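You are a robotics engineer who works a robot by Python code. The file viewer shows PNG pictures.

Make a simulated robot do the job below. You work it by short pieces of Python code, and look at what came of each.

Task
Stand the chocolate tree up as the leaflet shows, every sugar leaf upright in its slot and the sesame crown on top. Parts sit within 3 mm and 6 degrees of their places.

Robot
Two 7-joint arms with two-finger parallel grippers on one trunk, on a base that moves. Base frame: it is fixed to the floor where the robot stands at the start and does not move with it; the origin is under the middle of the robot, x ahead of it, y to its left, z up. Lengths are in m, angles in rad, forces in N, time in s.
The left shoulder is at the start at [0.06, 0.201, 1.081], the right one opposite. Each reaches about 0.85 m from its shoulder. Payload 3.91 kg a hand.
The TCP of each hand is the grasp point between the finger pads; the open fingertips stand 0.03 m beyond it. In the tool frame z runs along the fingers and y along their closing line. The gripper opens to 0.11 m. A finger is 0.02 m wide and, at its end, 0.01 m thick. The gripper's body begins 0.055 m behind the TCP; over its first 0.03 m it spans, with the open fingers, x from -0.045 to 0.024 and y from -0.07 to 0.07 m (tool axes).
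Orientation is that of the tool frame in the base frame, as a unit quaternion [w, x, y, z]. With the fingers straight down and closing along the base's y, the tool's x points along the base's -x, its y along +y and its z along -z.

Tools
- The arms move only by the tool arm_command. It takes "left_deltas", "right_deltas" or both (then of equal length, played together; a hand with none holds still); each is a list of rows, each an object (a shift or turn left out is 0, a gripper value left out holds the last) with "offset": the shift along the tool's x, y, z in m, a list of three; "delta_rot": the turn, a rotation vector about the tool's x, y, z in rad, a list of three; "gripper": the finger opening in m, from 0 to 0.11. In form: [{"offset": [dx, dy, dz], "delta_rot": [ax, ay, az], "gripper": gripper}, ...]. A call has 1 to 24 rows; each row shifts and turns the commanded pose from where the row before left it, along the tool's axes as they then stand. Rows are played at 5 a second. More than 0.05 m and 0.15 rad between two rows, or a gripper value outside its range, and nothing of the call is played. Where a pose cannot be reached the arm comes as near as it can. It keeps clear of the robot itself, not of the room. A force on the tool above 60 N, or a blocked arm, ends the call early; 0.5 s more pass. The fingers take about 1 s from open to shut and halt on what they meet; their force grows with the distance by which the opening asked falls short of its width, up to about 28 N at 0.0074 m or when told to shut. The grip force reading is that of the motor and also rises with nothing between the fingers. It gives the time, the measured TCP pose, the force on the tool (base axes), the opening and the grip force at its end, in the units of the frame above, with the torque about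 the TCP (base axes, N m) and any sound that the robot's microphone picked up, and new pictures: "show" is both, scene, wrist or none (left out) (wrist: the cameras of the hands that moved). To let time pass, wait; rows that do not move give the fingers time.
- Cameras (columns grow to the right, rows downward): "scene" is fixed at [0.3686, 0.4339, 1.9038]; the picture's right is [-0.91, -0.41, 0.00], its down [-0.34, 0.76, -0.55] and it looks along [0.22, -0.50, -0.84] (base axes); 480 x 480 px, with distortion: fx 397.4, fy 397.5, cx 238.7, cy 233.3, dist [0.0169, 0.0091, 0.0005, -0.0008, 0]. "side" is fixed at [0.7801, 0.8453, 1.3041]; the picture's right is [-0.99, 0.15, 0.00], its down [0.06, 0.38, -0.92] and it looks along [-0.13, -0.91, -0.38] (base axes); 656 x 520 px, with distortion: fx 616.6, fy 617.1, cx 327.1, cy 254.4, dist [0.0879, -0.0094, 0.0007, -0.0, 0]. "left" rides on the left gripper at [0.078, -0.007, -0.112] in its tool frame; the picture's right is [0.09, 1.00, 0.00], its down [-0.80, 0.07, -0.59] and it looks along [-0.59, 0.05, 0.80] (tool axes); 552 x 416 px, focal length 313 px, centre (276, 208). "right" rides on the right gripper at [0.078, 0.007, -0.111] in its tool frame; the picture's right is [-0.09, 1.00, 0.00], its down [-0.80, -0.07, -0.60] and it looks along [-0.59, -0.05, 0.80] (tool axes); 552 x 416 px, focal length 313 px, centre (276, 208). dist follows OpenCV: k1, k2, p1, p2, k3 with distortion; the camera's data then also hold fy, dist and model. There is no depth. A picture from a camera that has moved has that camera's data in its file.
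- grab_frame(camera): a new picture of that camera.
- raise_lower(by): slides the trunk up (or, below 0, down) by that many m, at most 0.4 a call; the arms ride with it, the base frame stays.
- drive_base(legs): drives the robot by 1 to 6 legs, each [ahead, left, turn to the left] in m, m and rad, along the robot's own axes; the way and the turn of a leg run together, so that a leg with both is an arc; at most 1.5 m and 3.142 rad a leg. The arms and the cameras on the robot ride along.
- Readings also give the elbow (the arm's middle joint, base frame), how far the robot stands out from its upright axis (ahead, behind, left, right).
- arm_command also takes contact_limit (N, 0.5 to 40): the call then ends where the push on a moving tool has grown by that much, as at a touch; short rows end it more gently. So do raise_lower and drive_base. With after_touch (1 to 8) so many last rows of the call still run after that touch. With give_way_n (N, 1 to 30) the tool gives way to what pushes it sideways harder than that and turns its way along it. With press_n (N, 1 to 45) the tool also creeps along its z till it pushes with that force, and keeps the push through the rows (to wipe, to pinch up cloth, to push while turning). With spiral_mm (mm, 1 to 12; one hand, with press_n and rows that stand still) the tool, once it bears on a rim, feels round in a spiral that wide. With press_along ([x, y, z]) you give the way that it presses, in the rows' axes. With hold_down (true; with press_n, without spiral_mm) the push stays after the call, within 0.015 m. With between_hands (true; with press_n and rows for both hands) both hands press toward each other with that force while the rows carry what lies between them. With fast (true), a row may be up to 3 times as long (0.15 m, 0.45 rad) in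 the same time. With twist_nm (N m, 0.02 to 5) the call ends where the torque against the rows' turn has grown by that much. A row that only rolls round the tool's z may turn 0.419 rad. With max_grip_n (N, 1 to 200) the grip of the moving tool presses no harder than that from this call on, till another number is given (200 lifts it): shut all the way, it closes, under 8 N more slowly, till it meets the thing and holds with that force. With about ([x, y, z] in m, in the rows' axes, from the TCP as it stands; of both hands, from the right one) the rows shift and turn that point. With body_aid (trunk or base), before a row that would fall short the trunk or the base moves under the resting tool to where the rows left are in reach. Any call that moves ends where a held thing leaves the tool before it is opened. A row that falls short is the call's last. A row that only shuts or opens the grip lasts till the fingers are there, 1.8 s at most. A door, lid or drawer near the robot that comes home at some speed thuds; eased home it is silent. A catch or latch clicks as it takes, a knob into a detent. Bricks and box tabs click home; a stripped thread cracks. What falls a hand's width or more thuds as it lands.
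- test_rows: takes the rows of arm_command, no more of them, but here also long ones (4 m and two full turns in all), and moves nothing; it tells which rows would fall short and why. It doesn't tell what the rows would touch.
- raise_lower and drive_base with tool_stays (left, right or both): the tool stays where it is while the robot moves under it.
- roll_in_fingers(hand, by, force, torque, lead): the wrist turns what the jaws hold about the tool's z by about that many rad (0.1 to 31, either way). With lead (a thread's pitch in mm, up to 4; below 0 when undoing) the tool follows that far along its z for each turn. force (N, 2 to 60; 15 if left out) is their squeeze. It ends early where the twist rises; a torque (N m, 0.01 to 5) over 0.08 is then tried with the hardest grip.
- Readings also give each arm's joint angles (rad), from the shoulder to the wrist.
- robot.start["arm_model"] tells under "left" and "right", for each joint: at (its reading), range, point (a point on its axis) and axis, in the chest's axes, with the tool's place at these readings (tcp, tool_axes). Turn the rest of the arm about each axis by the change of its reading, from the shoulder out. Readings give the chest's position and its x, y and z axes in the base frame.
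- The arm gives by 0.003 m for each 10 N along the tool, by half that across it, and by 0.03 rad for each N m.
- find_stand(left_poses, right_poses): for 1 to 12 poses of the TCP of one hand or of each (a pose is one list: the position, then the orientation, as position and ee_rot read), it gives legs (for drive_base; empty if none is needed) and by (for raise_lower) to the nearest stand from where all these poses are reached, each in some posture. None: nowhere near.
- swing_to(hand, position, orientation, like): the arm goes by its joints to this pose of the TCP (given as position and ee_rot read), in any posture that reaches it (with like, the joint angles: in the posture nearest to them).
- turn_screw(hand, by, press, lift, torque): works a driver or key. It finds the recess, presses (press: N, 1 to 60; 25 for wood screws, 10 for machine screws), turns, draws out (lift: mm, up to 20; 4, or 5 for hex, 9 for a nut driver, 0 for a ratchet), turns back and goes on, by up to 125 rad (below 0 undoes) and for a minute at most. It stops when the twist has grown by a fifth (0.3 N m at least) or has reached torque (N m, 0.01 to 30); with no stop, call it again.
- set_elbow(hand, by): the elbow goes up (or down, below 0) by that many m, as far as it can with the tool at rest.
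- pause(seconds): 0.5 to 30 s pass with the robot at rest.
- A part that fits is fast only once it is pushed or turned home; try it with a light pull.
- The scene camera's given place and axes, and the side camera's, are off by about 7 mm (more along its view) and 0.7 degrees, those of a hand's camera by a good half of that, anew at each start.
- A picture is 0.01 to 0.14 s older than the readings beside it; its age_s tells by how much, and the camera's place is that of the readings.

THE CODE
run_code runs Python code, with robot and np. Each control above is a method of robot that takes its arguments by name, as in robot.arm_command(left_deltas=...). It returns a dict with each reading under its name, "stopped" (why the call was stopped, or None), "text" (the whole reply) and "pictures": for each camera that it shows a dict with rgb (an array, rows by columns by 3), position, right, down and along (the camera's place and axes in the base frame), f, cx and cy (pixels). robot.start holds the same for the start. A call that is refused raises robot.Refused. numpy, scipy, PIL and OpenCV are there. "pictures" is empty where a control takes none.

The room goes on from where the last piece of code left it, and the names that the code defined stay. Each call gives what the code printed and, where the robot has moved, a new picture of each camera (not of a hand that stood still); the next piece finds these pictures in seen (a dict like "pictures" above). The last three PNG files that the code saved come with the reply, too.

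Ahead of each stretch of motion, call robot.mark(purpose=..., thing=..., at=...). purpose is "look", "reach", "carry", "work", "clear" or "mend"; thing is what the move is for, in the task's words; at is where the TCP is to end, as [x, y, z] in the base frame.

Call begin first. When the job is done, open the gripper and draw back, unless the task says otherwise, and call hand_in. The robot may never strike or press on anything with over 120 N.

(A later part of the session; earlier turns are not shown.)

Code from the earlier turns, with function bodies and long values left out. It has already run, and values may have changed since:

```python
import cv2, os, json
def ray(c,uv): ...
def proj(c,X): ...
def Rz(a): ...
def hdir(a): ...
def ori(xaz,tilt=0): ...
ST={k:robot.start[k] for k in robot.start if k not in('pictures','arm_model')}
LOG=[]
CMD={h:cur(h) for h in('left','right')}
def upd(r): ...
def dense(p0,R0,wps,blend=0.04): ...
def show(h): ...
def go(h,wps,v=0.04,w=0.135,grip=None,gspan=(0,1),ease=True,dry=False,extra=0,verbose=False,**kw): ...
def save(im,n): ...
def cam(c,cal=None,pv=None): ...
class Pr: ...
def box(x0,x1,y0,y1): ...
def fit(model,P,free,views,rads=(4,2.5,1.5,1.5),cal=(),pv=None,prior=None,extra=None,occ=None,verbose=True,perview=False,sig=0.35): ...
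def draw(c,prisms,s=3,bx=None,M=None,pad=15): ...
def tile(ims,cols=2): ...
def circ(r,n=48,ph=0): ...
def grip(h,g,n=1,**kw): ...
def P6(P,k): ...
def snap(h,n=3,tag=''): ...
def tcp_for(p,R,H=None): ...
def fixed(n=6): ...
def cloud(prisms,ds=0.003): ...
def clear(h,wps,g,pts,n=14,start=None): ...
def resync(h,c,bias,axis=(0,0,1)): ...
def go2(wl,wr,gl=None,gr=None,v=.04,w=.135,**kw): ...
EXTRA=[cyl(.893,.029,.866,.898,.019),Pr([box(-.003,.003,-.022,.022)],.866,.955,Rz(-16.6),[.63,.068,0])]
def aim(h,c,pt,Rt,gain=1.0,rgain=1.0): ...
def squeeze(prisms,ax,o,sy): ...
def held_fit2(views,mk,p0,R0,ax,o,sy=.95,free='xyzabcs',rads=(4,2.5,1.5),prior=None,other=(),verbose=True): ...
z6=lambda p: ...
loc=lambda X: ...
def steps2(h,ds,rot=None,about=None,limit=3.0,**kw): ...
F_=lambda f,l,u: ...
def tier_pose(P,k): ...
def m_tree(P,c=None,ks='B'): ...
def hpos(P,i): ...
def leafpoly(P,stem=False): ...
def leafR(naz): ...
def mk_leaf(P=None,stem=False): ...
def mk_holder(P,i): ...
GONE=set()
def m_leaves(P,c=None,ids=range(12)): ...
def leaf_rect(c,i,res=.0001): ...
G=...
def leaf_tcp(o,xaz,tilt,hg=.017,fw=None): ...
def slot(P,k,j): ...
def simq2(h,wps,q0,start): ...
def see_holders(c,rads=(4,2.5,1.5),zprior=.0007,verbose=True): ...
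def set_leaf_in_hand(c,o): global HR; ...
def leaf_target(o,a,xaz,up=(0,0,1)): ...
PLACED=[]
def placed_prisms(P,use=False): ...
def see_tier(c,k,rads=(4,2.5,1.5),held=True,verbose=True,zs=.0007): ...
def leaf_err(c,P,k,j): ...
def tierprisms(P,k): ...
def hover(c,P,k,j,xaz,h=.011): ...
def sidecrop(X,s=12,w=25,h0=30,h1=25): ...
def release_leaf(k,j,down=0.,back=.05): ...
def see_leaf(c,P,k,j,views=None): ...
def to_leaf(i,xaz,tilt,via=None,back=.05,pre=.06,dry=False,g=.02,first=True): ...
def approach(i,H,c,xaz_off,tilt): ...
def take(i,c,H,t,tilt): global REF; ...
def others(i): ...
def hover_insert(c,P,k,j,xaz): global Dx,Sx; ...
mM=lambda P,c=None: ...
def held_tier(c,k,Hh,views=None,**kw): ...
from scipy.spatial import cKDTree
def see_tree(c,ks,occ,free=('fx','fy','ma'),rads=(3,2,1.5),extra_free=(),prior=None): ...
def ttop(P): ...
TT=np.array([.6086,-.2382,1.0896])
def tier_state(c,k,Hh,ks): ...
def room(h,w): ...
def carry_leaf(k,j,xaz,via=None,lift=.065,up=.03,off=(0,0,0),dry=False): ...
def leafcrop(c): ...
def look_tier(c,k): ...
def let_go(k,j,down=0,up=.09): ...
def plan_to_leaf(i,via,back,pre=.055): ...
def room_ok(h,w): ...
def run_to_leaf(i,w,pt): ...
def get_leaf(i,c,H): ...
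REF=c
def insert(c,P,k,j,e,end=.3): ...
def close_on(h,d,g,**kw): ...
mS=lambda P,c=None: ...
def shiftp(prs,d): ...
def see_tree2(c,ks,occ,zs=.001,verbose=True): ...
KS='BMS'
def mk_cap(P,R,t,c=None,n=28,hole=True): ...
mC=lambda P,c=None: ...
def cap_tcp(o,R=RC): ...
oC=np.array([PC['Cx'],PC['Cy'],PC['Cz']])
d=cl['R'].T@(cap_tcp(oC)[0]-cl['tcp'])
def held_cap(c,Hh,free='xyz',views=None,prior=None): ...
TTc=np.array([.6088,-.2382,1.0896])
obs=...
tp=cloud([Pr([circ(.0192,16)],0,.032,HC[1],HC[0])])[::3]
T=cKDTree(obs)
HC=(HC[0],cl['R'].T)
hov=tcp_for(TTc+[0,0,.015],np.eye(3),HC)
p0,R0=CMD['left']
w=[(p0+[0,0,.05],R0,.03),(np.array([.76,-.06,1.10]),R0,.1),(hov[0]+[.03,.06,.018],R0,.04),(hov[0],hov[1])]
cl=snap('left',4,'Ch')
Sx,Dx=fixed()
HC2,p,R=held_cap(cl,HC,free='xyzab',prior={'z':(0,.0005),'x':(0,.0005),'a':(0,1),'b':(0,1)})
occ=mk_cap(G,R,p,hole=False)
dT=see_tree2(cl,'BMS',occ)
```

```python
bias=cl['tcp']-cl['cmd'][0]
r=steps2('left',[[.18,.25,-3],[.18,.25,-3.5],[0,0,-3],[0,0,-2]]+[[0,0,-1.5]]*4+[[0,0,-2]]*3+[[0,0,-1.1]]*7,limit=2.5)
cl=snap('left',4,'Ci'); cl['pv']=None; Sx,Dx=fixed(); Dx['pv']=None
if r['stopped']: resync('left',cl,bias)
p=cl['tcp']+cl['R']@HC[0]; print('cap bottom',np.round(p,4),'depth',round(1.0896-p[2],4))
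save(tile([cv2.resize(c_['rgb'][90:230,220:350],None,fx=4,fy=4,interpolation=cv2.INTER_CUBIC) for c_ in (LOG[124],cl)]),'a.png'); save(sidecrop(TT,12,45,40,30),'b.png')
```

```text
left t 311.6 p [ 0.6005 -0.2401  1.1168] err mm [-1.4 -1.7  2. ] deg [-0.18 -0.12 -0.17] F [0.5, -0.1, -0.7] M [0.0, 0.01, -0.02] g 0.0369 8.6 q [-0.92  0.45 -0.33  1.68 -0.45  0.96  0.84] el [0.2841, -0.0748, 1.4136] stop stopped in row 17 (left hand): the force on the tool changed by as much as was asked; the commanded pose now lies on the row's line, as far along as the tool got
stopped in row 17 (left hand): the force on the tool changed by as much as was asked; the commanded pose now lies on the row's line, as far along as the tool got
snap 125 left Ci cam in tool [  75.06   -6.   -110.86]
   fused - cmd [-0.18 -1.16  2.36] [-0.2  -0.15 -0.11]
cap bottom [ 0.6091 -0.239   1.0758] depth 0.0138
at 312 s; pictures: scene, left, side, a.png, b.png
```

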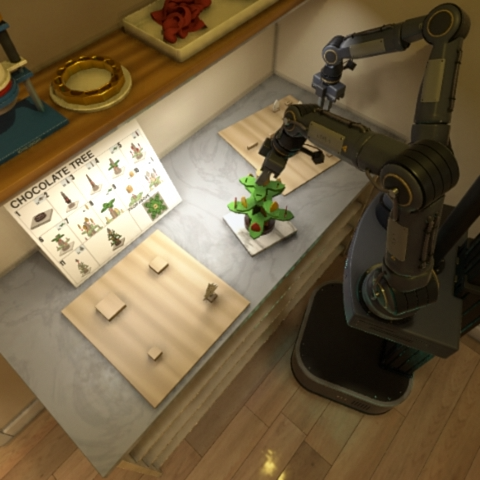

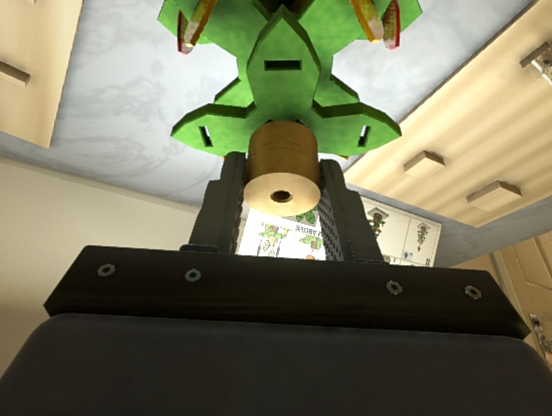

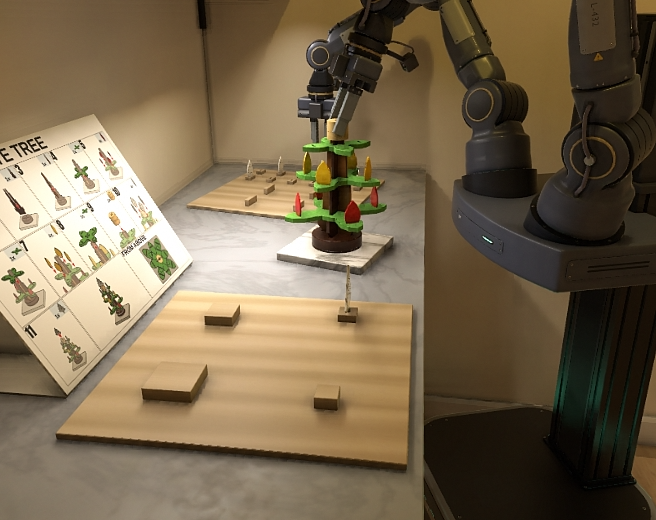

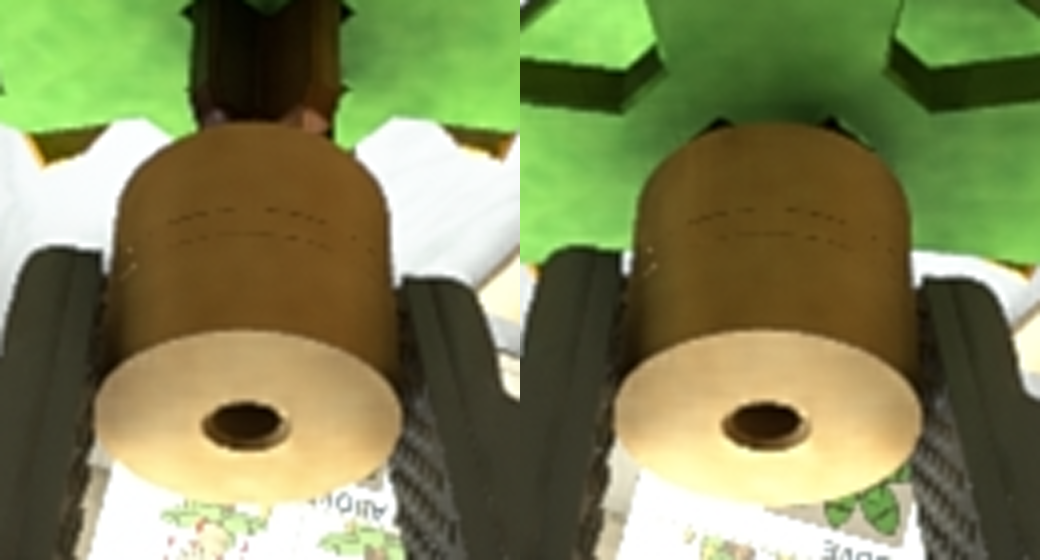

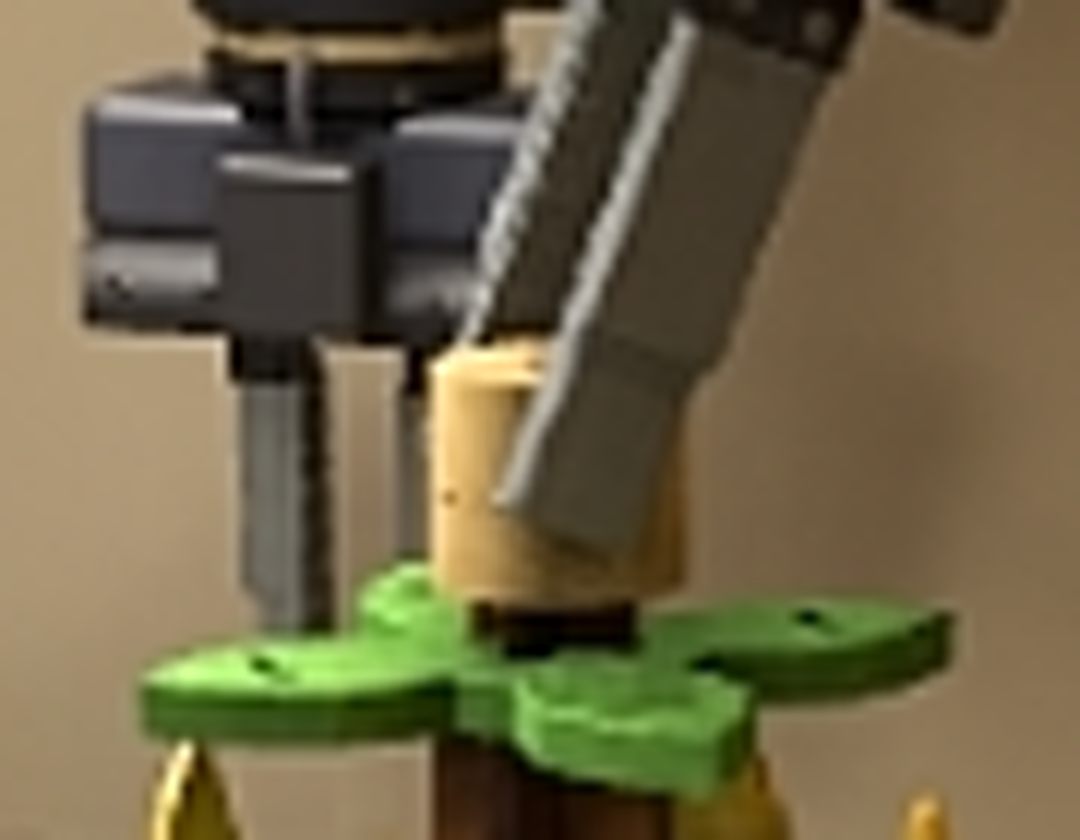

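```python
robot.mark(purpose='clear',thing='cap',at=(CMD['left'][0]-.05*CMD['left'][1][:,2]).tolist())
r=grip('left',.052,2)
cl=snap('left',4,'Co'); cl['pv']=None; Sx,Dx=fixed(); Dx['pv']=None
Hx,p,R=held_cap(cl,HC,free='xyzab',prior={'a':(0,1),'b':(0,1)}); print(np.round(p,4))
occ=mk_cap(G,R,p,hole=False)
for o_ in occ: o_.use=False
dT=see_tree2(cl,'BMS',occ); print('cap - trunk top',np.round((p-(np.array([.6086,-.2384,1.0896])+dT))*1e3,2))
CAP0=np.array([.6087,-.2383,1.0753]); CAPP=[Pr([circ(.0192,20)],0,.032,np.eye(3),CAP0,use=False)]
crc=np.array([.627,.05,.91]); ims=[]; ids=[]
for c_ in LOG:
    if c_['hand'] in('left','right'):
        cc=cam(c_); X=crc-cc['position']
        if X@cc['along']<.05: continue
        uv=proj(cc,crc)[0]
        if 25<uv[0]<530 and 20<uv[1]<245 and np.linalg.norm(X)<.45:
            uv=uv.astype(int); im=np.pad(c_['rgb'],((60,60),(60,60),(0,0))); im=cv2.resize(im[uv[1]+10:uv[1]+110,uv[0]+10:uv[0]+110],None,fx=2.4,fy=2.4,interpolation=cv2.INTER_CUBIC)
            cv2.putText(im,str(c_['id']),(2,18),0,.7,(0,0,255),2); ims.append(im); ids.append(c_['id'])
print(ids); save(tile(ims,6),'a.png')
```

```text
left t 312.3 p [ 0.6008 -0.2399  1.1165] err mm [-1.1 -1.5 -1. ] deg [-0.06 -0.11 -0.15] F [0.0, 0.0, -0.3] M [0.02, -0.04, -0.02] g 0.0515 0.1 q [-0.92  0.45 -0.33  1.68 -0.45  0.96  0.84] el [0.2841, -0.0748, 1.4136] stop None
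snap 126 left Co cam in tool [  75.02   -5.91 -110.97]
   fused - cmd [ 0.07 -0.97 -0.66] [-0.11 -0.11 -0.1 ]
hx=0.0036(0.0005) hy=0.0005(0.0001) hz=-0.0018(0.0003) ha=0.2462(0.3285) hb=-0.4550(0.3720)
  view 126 72 med 0.19 
held [ 5.85 -0.01 44.17] tilt world [-0.57 -0.13]
[ 0.6129 -0.2382  1.0737]
x=0.0007(0.0001) y=-0.0007(0.0000) z=0.0003(0.0001)
  view 126 605 med 0.39 
cap - trunk top [  3.57   0.9  -16.2 ]
[4, 20, 23, 25, 41, 58, 82, 84, 85, 86, 87]
at 312 s; pictures: scene, left, side, a.png
```

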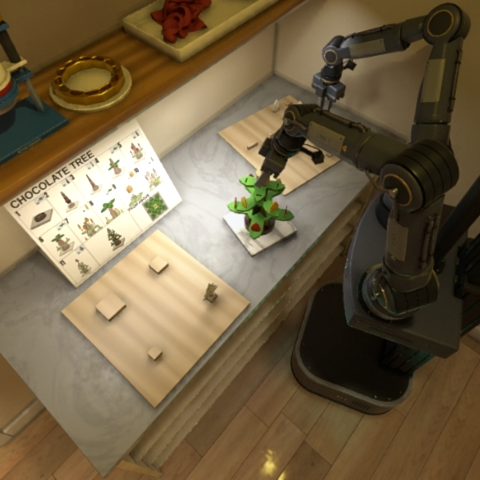

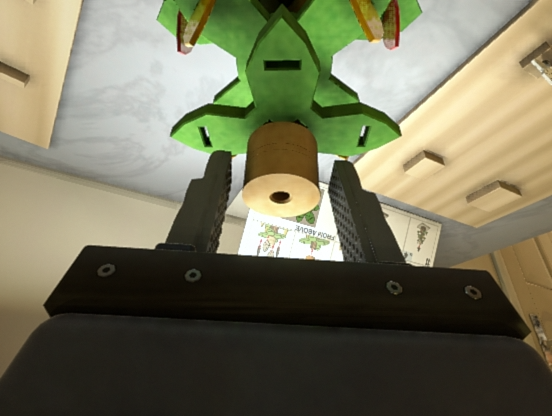

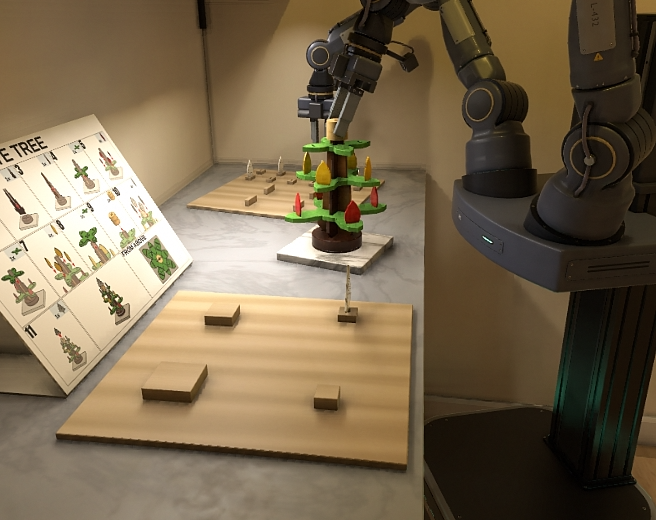

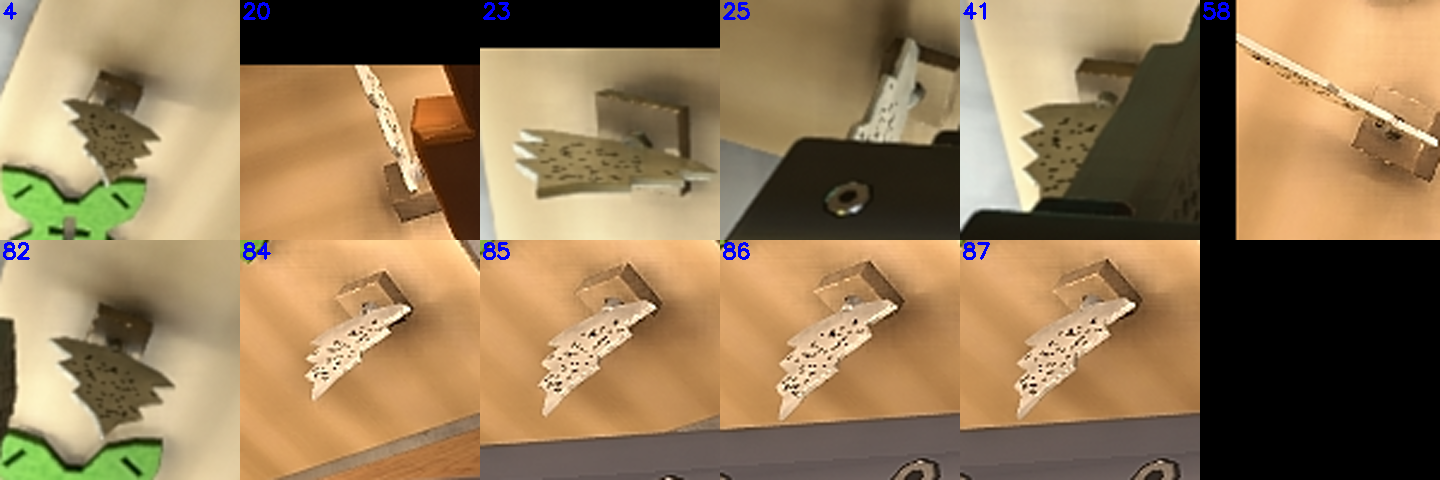

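```python
def cropc(c_,X,hw=40,s=7):
    uv=proj(cam(c_),X)[0].astype(int); im=np.pad(c_['rgb'],((80,80),(80,80),(0,0))); u0,v0=uv[0]-hw,uv[1]-hw
    print(c_.get('id'),'origin',u0,v0,'scale',s)
    return cv2.resize(im[v0+80:v0+80+2*hw,u0+80:u0+80+2*hw],None,fx=s,fy=s,interpolation=cv2.INTER_CUBIC)
save(tile([cropc(LOG[82],crc),cropc(LOG[86],crc),cropc(LOG[23],crc,56,5),cropc(Dx,crc)],2),'a.png')
```

```text
82 origin 217 127 scale 7
86 origin 68 203 scale 7
23 origin 64 -26 scale 5
None origin 314 252 scale 7
at 312 s; pictures: a.png
```

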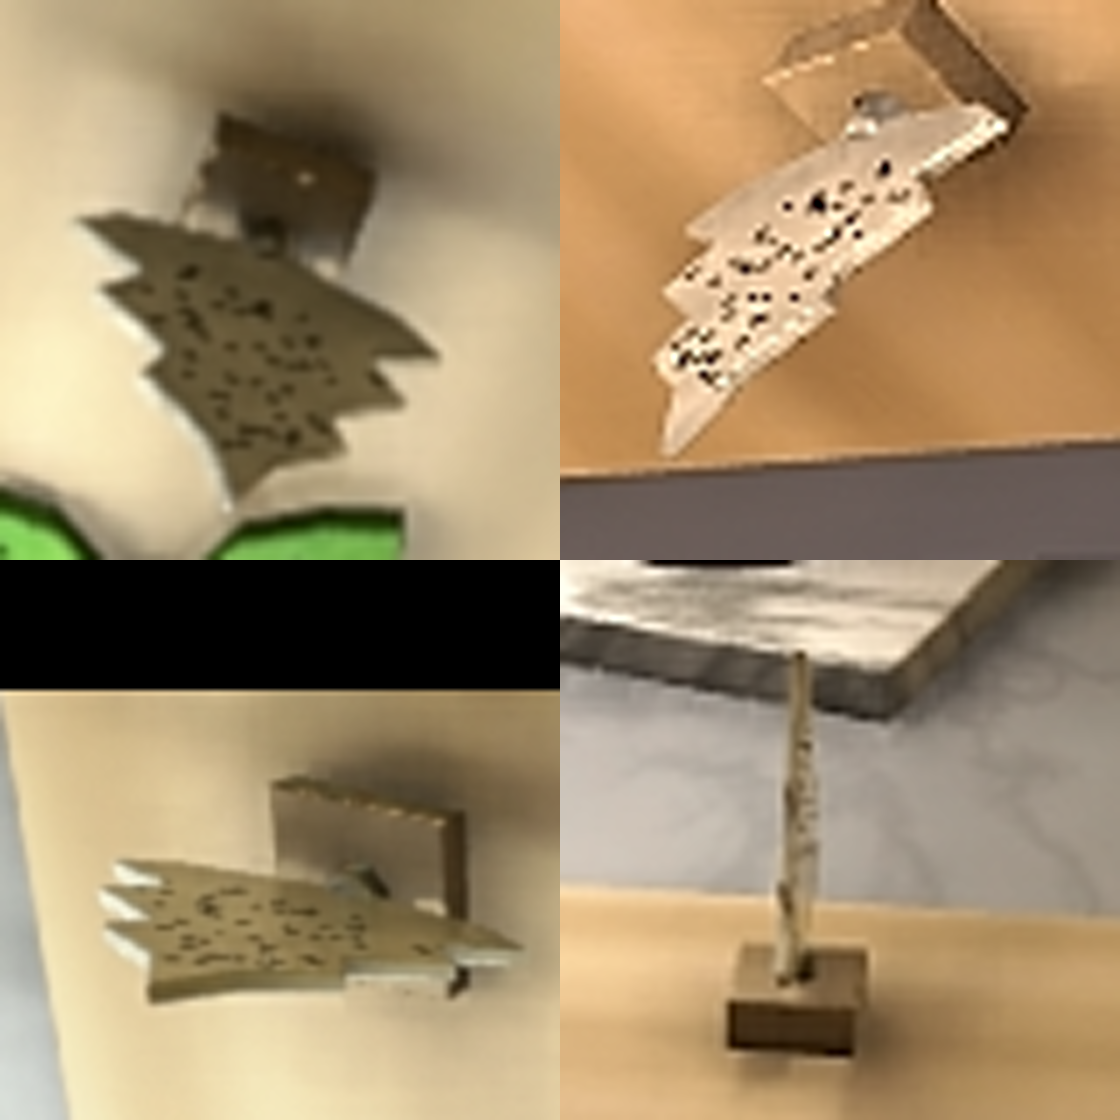

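```python
def tr2(*cu):
    A=np.zeros((3,3)); b=np.zeros(3)
    for c_,uv in cu:
        cc=cam(c_); d=ray(cc,np.array([uv],float))[0]; d/=np.linalg.norm(d); M=np.eye(3)-np.outer(d,d); A+=M; b+=M@cc['position']
    X=np.linalg.solve(A,b); return X,[round(float(np.linalg.norm(proj(cam(c_),X)[0]-uv)),1) for c_,uv in cu]
for i in (82,86,23,84,4,58): LOG[i]['pv']=None
u82=lambda x,y:(217+x/7-.5,127+y/7-.5); u86=lambda x,y:(68+(x-560)/7-.5,203+y/7-.5); u23=lambda x,y:(64+x/5-.5,-26+(y-560)/5-.5)
tip,e_=tr2((LOG[82],u82(232,505)),(LOG[86],u86(668,455)),(LOG[23],u23(152,995)),(Dx,(347.8,264.4))); print(np.round(tip,4),e_)
cA,e_=tr2((LOG[82],u82(78,220)),(LOG[86],u86(1005,124)),(LOG[23],u23(115,868))); print(np.round(cA,4),e_)
cB,e_=tr2((LOG[82],u82(440,355)),(LOG[86],u86(688,236)),(LOG[23],u23(522,952))); print(np.round(cB,4),e_)
ka=np.degrees(np.arctan2(*(cB-cA)[1::-1])); print(ka,(cA+cB)/2)
cc=cam(LOG[82]); o_=(cA+cB)/2; nn=hdir(ka+90)
for xy in [(265,252),(300,268),(400,318),(440,355),(375,362),(405,403),(335,418),(345,450),(275,465),(232,505),(205,440),(148,372),(168,355),(103,290),(142,272),(78,220),(130,213),(235,238)]:
    d=ray(cc,np.array([u82(*xy)]))[0]; X=cc['position']+d*((o_+nn*.0015-cc['position'])@nn)/(d@nn); print(xy,np.round([(X-o_)@hdir(ka)*1e3,X[2]*1e3],1))
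```

```text
[0.637  0.0462 0.953 ] [0.7, 0.5, 1.9, 0.2]
[0.6281 0.0171 0.8952] [0.4, 0.4, 1.0]
[0.6453 0.0751 0.8954] [0.8, 0.8, 0.3]
73.55941574055863 [0.6367 0.0461 0.8953]
(265, 252) [ -0.9 885.4]
(300, 268) [  5.1 886.3]
(400, 318) [ 22.3 890.1]
(440, 355) [ 29.2 896.8]
(375, 362) [ 18.4 906.1]
(405, 403) [ 23.5 914.5]
(335, 418) [ 12.6 925.4]
(345, 450) [ 14.4 932.7]
(275, 465) [  4.4 942.5]
(232, 505) [ -0.9 955.1]
(205, 440) [ -5.8 942.4]
(148, 372) [-15.3 930.9]
(168, 355) [-13.  924.8]
(103, 290) [-24.1 914. ]
(142, 272) [-19.1 905.1]
(78, 220) [-30.2 897. ]
(130, 213) [-22.9 889.2]
(235, 238) [ -6.  884.6]
at 312 s; pictures: none, as the robot has not moved
```

```python
G.update(dict(Kx=.6367,Ky=.0461,Kz=.8850,Ka=73.5,Kt=.003,ka0=.0055,ka1=.0226,kz1=.0045,ka2=.030,kz2=.0115,ka3=.0187,kz3=.0205,ka4=.0238,kz4=.029,ka5=.0128,kz5=.040,ka6=.0149,kz6=.047,ka7=.005,kz7=.0575,kz8=.070,Hw=.0135,Hz=.8785,Ha=-16.5))
def mk_crown(P,R,t):
    h=[(P['ka0'],0)]+[(P[f'ka{i}'],P[f'kz{i}']) for i in range(1,8)]
    poly=h+[(0,P['kz8'])]+[(-a,z) for a,z in h[::-1]]
    return [Pr([poly],-P['Kt']/2,P['Kt']/2,R,t)]
def crownR(az): return leafR(az+90)
def mK(P,c=None):
    o=np.array([P['Kx'],P['Ky'],P['Kz']])
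    return mk_crown(P,crownR(P['Ka']),o)+[Pr([box(-P['Hw'],P['Hw'],-P['Hw'],P['Hw'])],.8665,P['Hz'],Rz(P['Ha']),[P['Kx'],P['Ky'],0],vert=True)]
V=[LOG[i] for i in (82,86,23,84,4,58,74,75,76,77,124)]
for c_ in V: c_['pv']=None
PK=fit(mK,G,['Kx','Ky','Kz','Ka','Hw','Hz','Ha'],V+[Dx],rads=(3,2.5),pv=(.0006,.002),verbose=False)
PK=fit(mK,PK,['Kx','Ky','Ka','Hw','Hz','Ha','Kt']+[f'ka{i}' for i in range(1,8)]+[f'kz{i}' for i in range(1,9)],V+[Dx],rads=(2,1.5),pv=(.0006,.002),prior={k:(PK[k],.001) for k in ['Kt']+[f'ka{i}' for i in range(1,8)]+[f'kz{i}' for i in range(1,9)]}); print(PK['Kz'])
save(tile([draw(c_,mK(PK),380,pad=6) for c_ in V+[Dx]],4),'a.png')
```

```text
Kx=0.6374(0.0002) Ky=0.0458(0.0003) Ka=73.6158(0.1721) Hw=0.0134(0.0001) Hz=0.8779(0.0002) Ha=-16.9120(0.4956) Kt=0.0026(0.0001) ka1=0.0228(0.0009) ka2=0.0305(0.0007) ka3=0.0191(0.0008) ka4=0.0240(0.0007) ka5=0.0126(0.0007) ka6=0.0151(0.0007) ka7=0.0047(0.0006) kz1=0.0045(0.0006) kz2=0.0116(0.0007) kz3=0.0204(0.0008) kz4=0.0287(0.0008) kz5=0.0394(0.0008) kz6=0.0467(0.0007) kz7=0.0571(0.0008) kz8=0.0700(0.0009)
  view 82 50 med 0.18 (array([-0.03,  0.31, -0.02]), array([0.035, 0.009, 0.017]))
  view 86 77 med 0.15 (array([ 0.1 , -0.38, -0.31]), array([-0.093, -0.012, -0.017]))
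  view 23 148 med 0.21 (array([-0.1 , -0.01, -0.03]), array([ 0.002, -0.005, -0.016]))
  view 84 66 med 0.14 (array([-0.62, -0.11,  0.09]), array([-0.009,  0.076,  0.085]))
  view 4 44 med 0.27 (array([-0.  ,  0.34,  0.02]), array([0.047, 0.002, 0.032]))
  view 58 130 med 0.23 (array([-0.26, -0.52, -0.49]), array([-0.138,  0.021,  0.011]))
  view 74 73 med 0.38 (array([-0.33,  0.18,  0.08]), array([0.027, 0.005, 0.048]))
  view 75 69 med 0.19 (array([-0.04, -0.09, -0.09]), array([-0.036,  0.006,  0.008]))
  view 76 78 med 0.19 (array([-0.16,  0.13,  0.04]), array([ 0.009, -0.013,  0.046]))
  view 77 77 med 0.28 (array([0.15, 0.04, 0.05]), array([-0.002, -0.033, -0.037]))
  view 124 44 med 0.21 (array([ 0.52, -0.29, -0.01]), array([-0.051, -0.079, -0.089]))
  view side 45 med 0.43 (array([ 0.,  0., -0.]), array([ 0., -0.,  0.]))
0.8831616098356079
at 312 s; pictures: a.png
```

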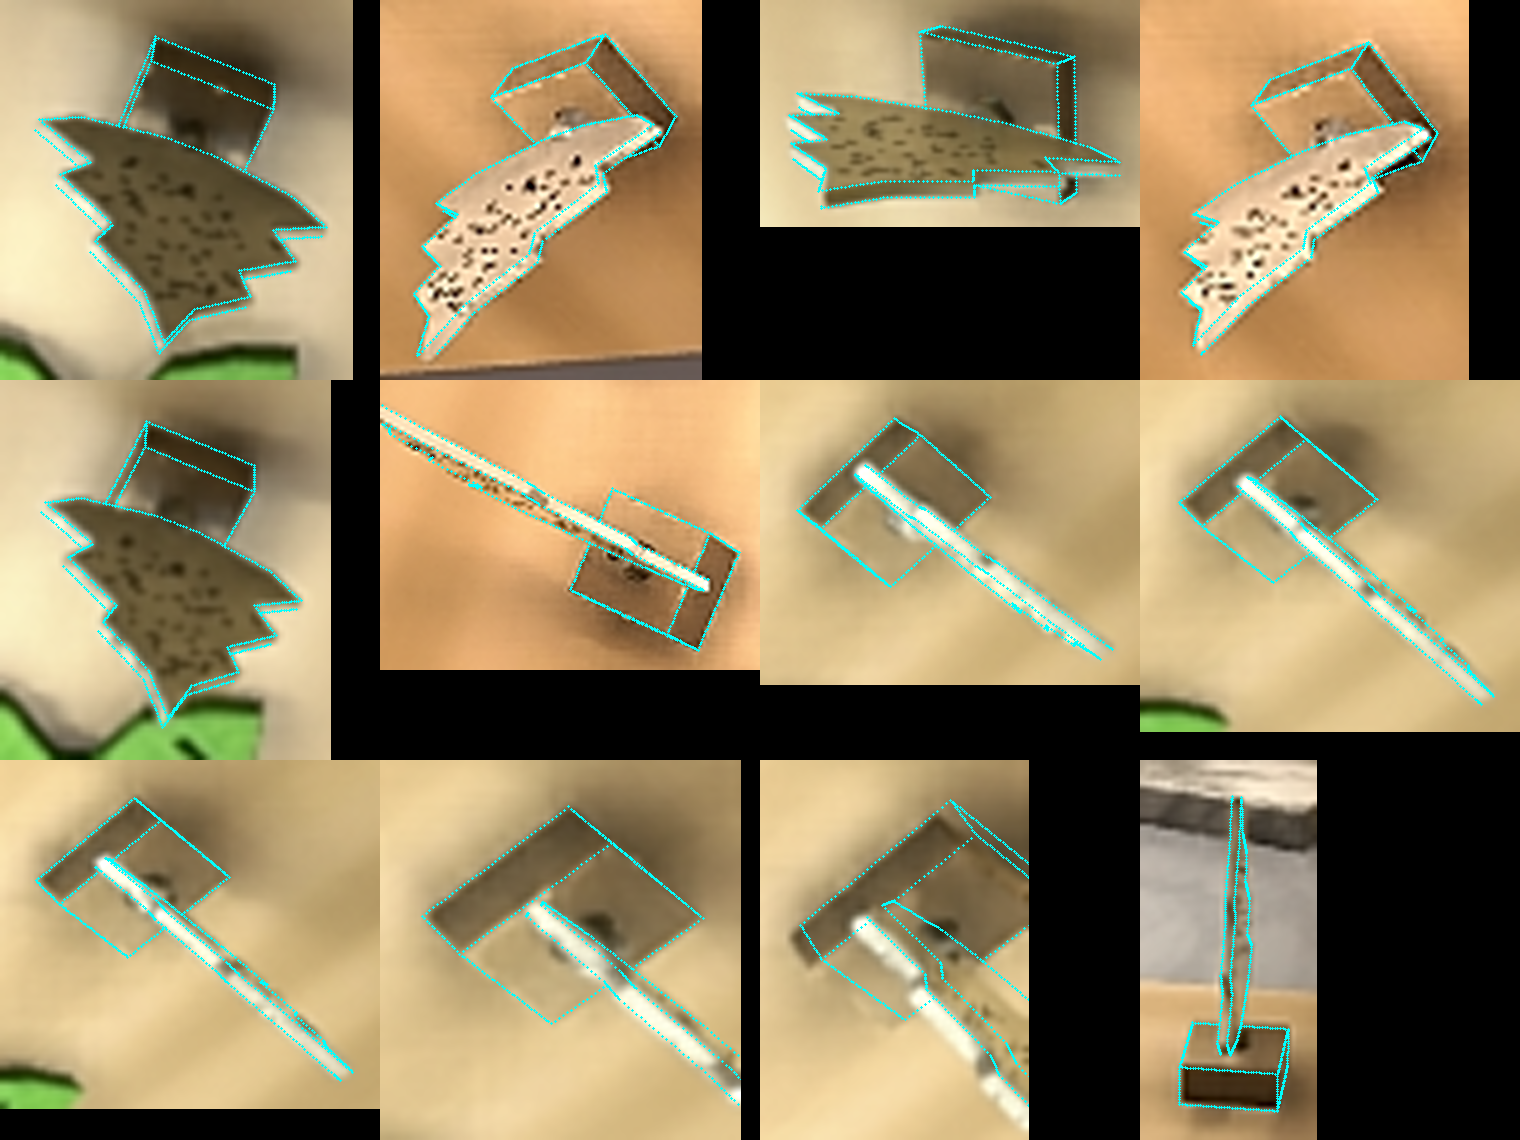

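```python
for k in PK:
    if k[0] in 'KH' or k[:2] in('ka','kz'): G[k]=PK[k]
HG=.022; leaf_tcp.__defaults__=(HG,None)
def approach(i,H,c,xaz_off,tilt):
    go('right',[aim('right',c,*leaf_tcp(hpos(H,i),H['ba']+xaz_off,tilt))],v=.025)
    c=snap('right',4,f'h{i}at'); H=see_holders(c,rads=(3,2,1.5))
    t=c['R'].T@(hpos(H,i)+[0,0,HG]-c['tcp']); print('leaf mid in tool mm',np.round(t*1e3,2))
    return c,H,t
def take(i,c,H,t,tilt=0):
    global REF
    close_on('right',t-np.array([0,0,.03]),.001,max_grip_n=10)
    if ST['right_grip_width']>.0027: upd(robot.pause(seconds=.5)); show('right')
    c=snap('right',4,f'h{i}g'); H=see_holders(c,rads=(3,2,1.5))
    print('leaf mid in tool mm',np.round(c['R'].T@(hpos(H,i)+[0,0,HG]-c['tcp'])*1e3,2))
    set_leaf_in_hand(c,hpos(H,i)); REF=c; GONE.add(i); return c,H
def release_leaf(k,j,down=0.,g=.0095):
    p0,R0=CMD['right']; d=np.array([0,0,-down*1e-3])
    rows=([{'offset':(R0.T@d).tolist()},{}] if down>0 else [])+[{'gripper':g}]
    r=upd(robot.arm_command(right_deltas=rows)); CMD['right']=(p0+d,R0); show('right')
    if r['stopped'] or 'sound' in r['text']: print(r['text'])
    PLACED.append((k,j)); c=snap('right',4,f'{k}{j}o')
    P=see_tier(c,k,rads=(3,2,1.5),held=False); return c,P
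G['tSz']=1.0654; G['tSy']=.0005
c=snap('right',4,'h9pre'); H=see_holders(c)
wr=[aim('right',c,*leaf_tcp(hpos(H,9),H['ba']+270,0))]
p0,R0=CMD['left']
wl=[(p0-.05*R0[:,2],R0,.025),(np.array([.565,-.08,1.17]),ori(200,10),.08),(np.array([.55,.10,1.08]),ori(222,0))]
obs=cloud(m_tree(G,ks=KS)+placed_prisms(G)+CAPP+mK(G)); clear('left',wl,.052,obs); clear('right',wr,.02,others(9),n=5)
robot.mark(purpose='reach',thing='white sugar leaf',at=wr[0][0].tolist())
go2(wl,wr)
c=snap('right',4,'h9at'); H=see_holders(c,rads=(3,2,1.5)); t=c['R'].T@(hpos(H,9)+[0,0,HG]-c['tcp']); print('leaf mid in tool mm',np.round(t*1e3,2))
cl=snap('left',4,'wait3'); Sx,Dx=fixed(); Dx['pv']=None
save(draw(c,m_leaves(H),3,bx=(150,60,400,260)),'a.png'); save(sidecrop(TT,12,45,25,45),'b.png')
```

```text
snap 127 right h9pre cam in tool [  78.92    6.3  -111.63]
   fused - cmd [ 2.82  1.27 -1.29] [0.11 0.21 0.39]
dux=0.0008(0.0001) duy=0.0011(0.0000) dz=-0.0004(0.0001) dan=0.0447(0.0222)
  view 127 698 med 0.22 
clear mm [  6  12  26  28  40  63  78  89 106 126 149 135 122 116] worst box 10
clear mm [64 53 43 33 23] worst box 10
12 every row is in reach
left t 315.2 p [0.5505 0.0985 1.0805] err mm [ 0.5 -1.5  0.5] deg [ 0.25 -0.02 -0.06] F [0.5, 0.3, -0.3] M [0.01, -0.02, 0.04] g 0.0515 0.1 q [-0.32  0.26 -0.64  1.64 -0.2   1.19  0.44] el [0.2717, 0.0167, 1.3988] stop None
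right t 315.2 p [ 0.5678 -0.7333  0.9276] err mm [1.4 0.9 0.5] deg [0.15 0.37 0.75] F [0.4, 0.1, 0.2] M [-0.02, 0.04, 0.01] g 0.0205 0.1 q [ 1.02  0.5   0.54  1.67 -0.69  0.95 -1.2 ] el [0.3165, -0.7032, 1.3143] stop None
snap 128 right h9at cam in tool [  76.8     5.95 -110.33]
   fused - cmd [1.95 1.28 0.01] [0.16 0.41 0.74]
dux=0.0008(0.0001) duy=0.0010(0.0000) dz=0.0008(0.0000) dan=0.0466(0.0218)
  view 128 734 med 0.24 
leaf mid in tool mm [-0.37 -0.91 30.15]
snap 129 left wait3 cam in tool [  75.23   -8.09 -111.47]
   fused - cmd [ 1.7  -1.31  0.55] [0.19 0.01 0.03]
at 315 s; pictures: scene, right, left, side, a.png, b.png
```

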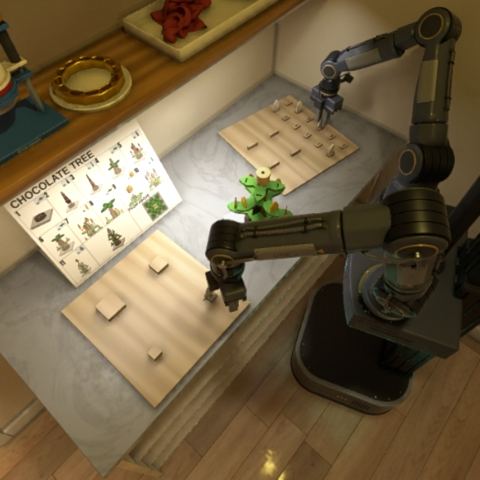

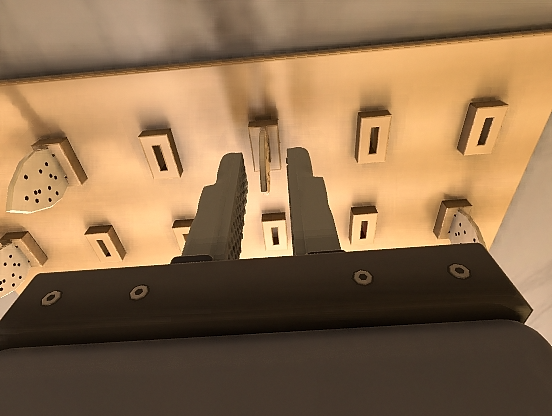

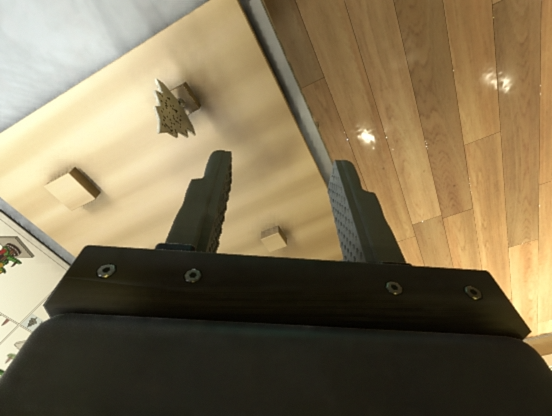

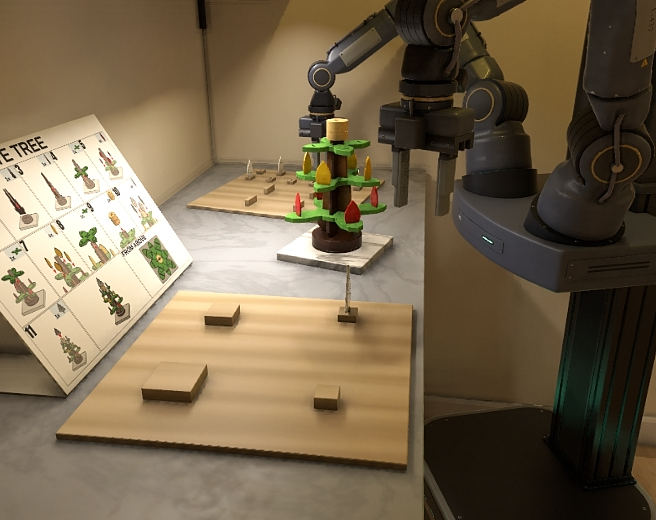

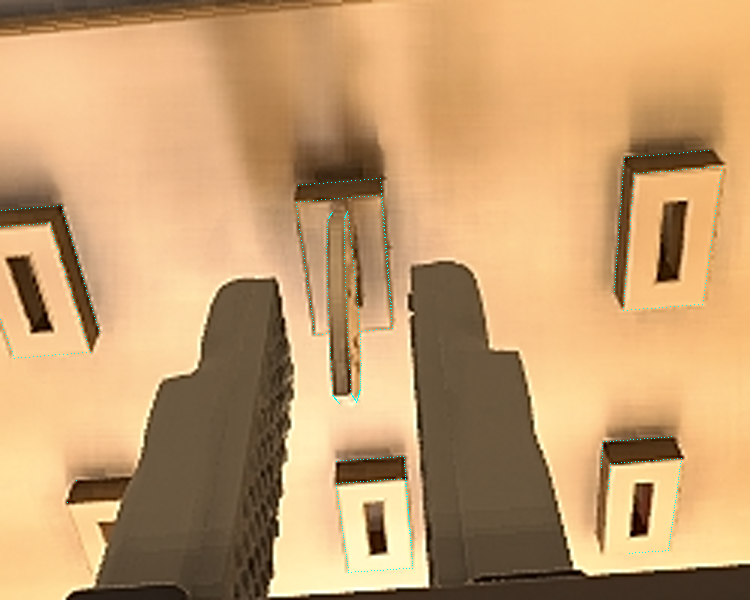

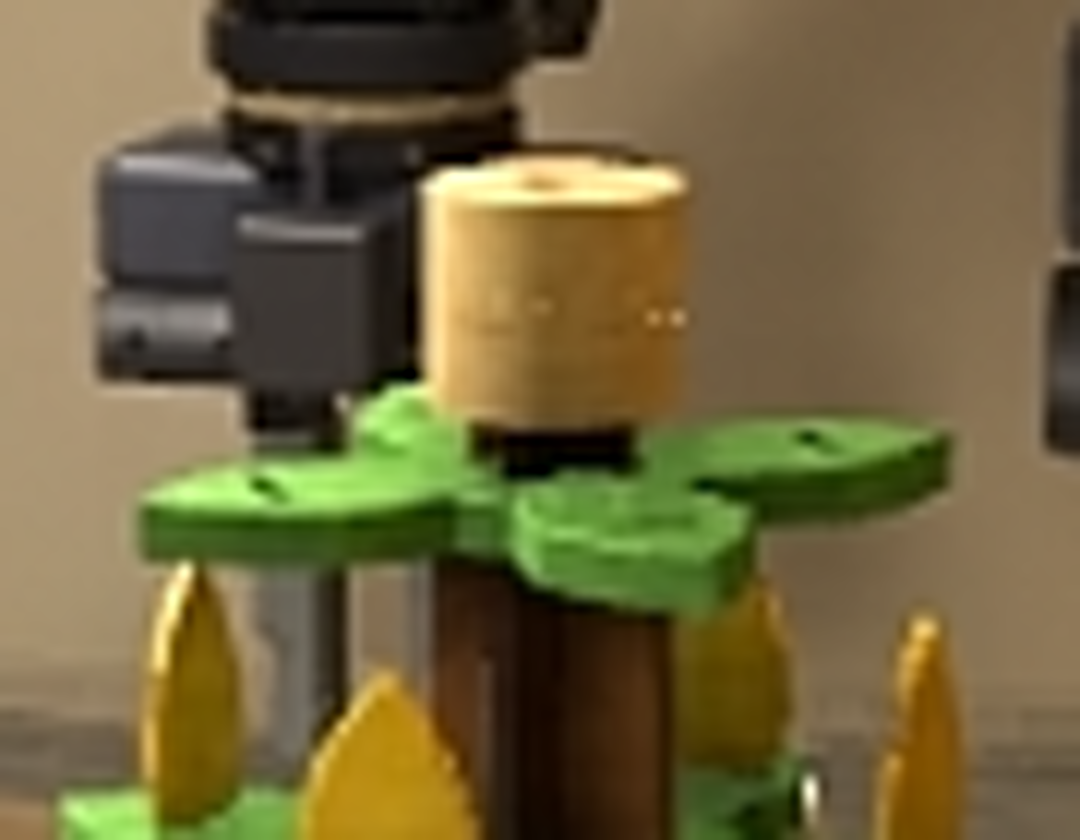

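```python
c,H=take(9,c,H,t)
via=[(np.array([.585,-.40,1.18]),ori(212,0),.1),(np.array([.597,-.215,1.198]),ori(191.7,0),.03)]
carry_leaf('S',1,191.7,via,up=.035,dry=True)
save(leafcrop(c),'a.png')
```

```text
right t 317.9 p [ 0.5688 -0.7327  0.9264] err mm [ 1.4  1.6 -0.6] deg [0.01 0.15 0.24] F [-0.3, -0.1, -0.5] M [-0.01, -0.01, 0.0] g 0.0021 12.4 q [ 1.02  0.5   0.54  1.68 -0.69  0.94 -1.18] el [0.3158, -0.7072, 1.3165] stop None
mean F [0.19, -0.13, 0.04]
snap 130 right h9g cam in tool [  76.88    7.28 -111.33]
   fused - cmd [ 1.34  2.44 -0.46] [0.08 0.17 0.3 ]
dux=0.0003(0.0000) duy=0.0010(0.0000) dz=0.0005(0.0000) dan=0.1112(0.0223)
  view 130 691 med 0.25 
leaf mid in tool mm [ 0.81 -0.61 29.84]
held [ 0.81  0.05 51.84]
clear mm [ 23  74 110 115 134 168 176 141 113  87  58  55  41  13] worst box 10
room: wall 0.052 shelf 0.067
end [-0.33  0.82  0.68  1.2  -0.68  1.58  0.86] margin 0.27 elbow t -0.58..-0.32 z 1.31 err 0.0003 19
leaf clearance [ 26  36  45  54  79 104 123 161 194 150 113  96  81  66  42  29  29  27  25  23  22  21  22  25]
19 rows
every row is in reach
at 318 s; pictures: scene, right, side, a.png
```

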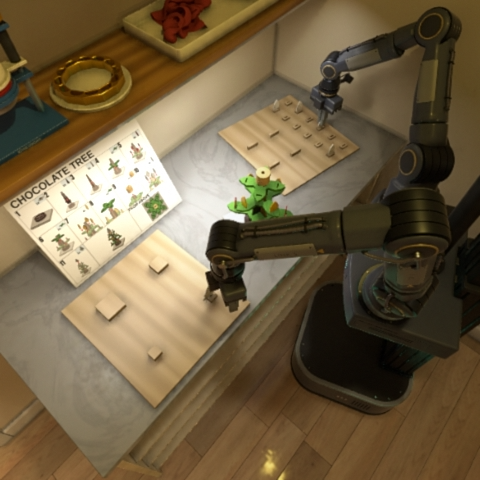

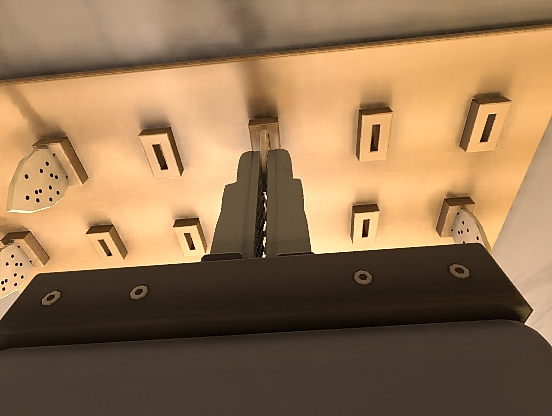

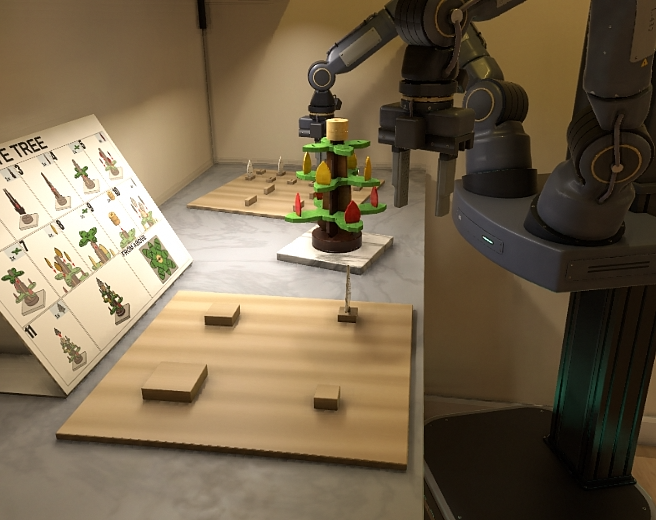

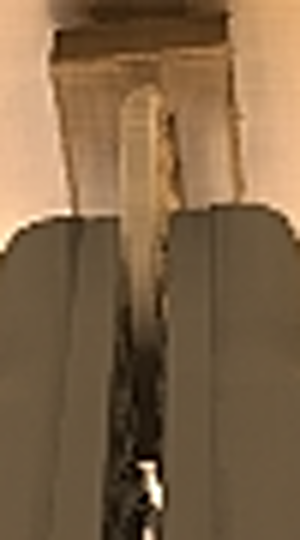

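```python
c=carry_leaf('S',1,191.7,via,up=.035); P=look_tier(c,'S')
```

```text
clear mm [ 23  74 110 115 134 168 176 141 113  87  58  55  41  13] worst box 10
room: wall 0.052 shelf 0.067
end [-0.33  0.82  0.68  1.2  -0.68  1.58  0.86] margin 0.27 elbow t -0.58..-0.32 z 1.31 err 0.0003 19
leaf clearance [ 26  36  45  54  79 104 123 161 194 150 113  96  81  66  42  29  29  27  25  23  22  21  22  25]
right t 322.9 p [ 0.6014 -0.1924  1.1645] err mm [0.5 2.  0.8] deg [-0.22 -0.14  0.47] F [-0.1, 0.3, -0.3] M [0.0, 0.03, 0.02] g 0.0021 12.5 q [-0.38  0.8   0.67  1.1  -0.67  1.68  0.83] el [0.442, -0.4604, 1.3396] stop None
snap 131 right S1a cam in tool [  78.88    6.77 -110.85]
   fused - cmd [-0.05  1.98  0.46] [-0.19 -0.05  0.5 ]
tSx=0.0001(0.0001) tSy=0.0007(0.0001) tSz=1.0664(0.0003) tSa=-0.0692(0.2059) tSb=0.0840(0.1777) tSc=-0.2501(0.0957)
  view 131 289 med 0.32
at 323 s; pictures: scene, right, side, a.png, b.png
```

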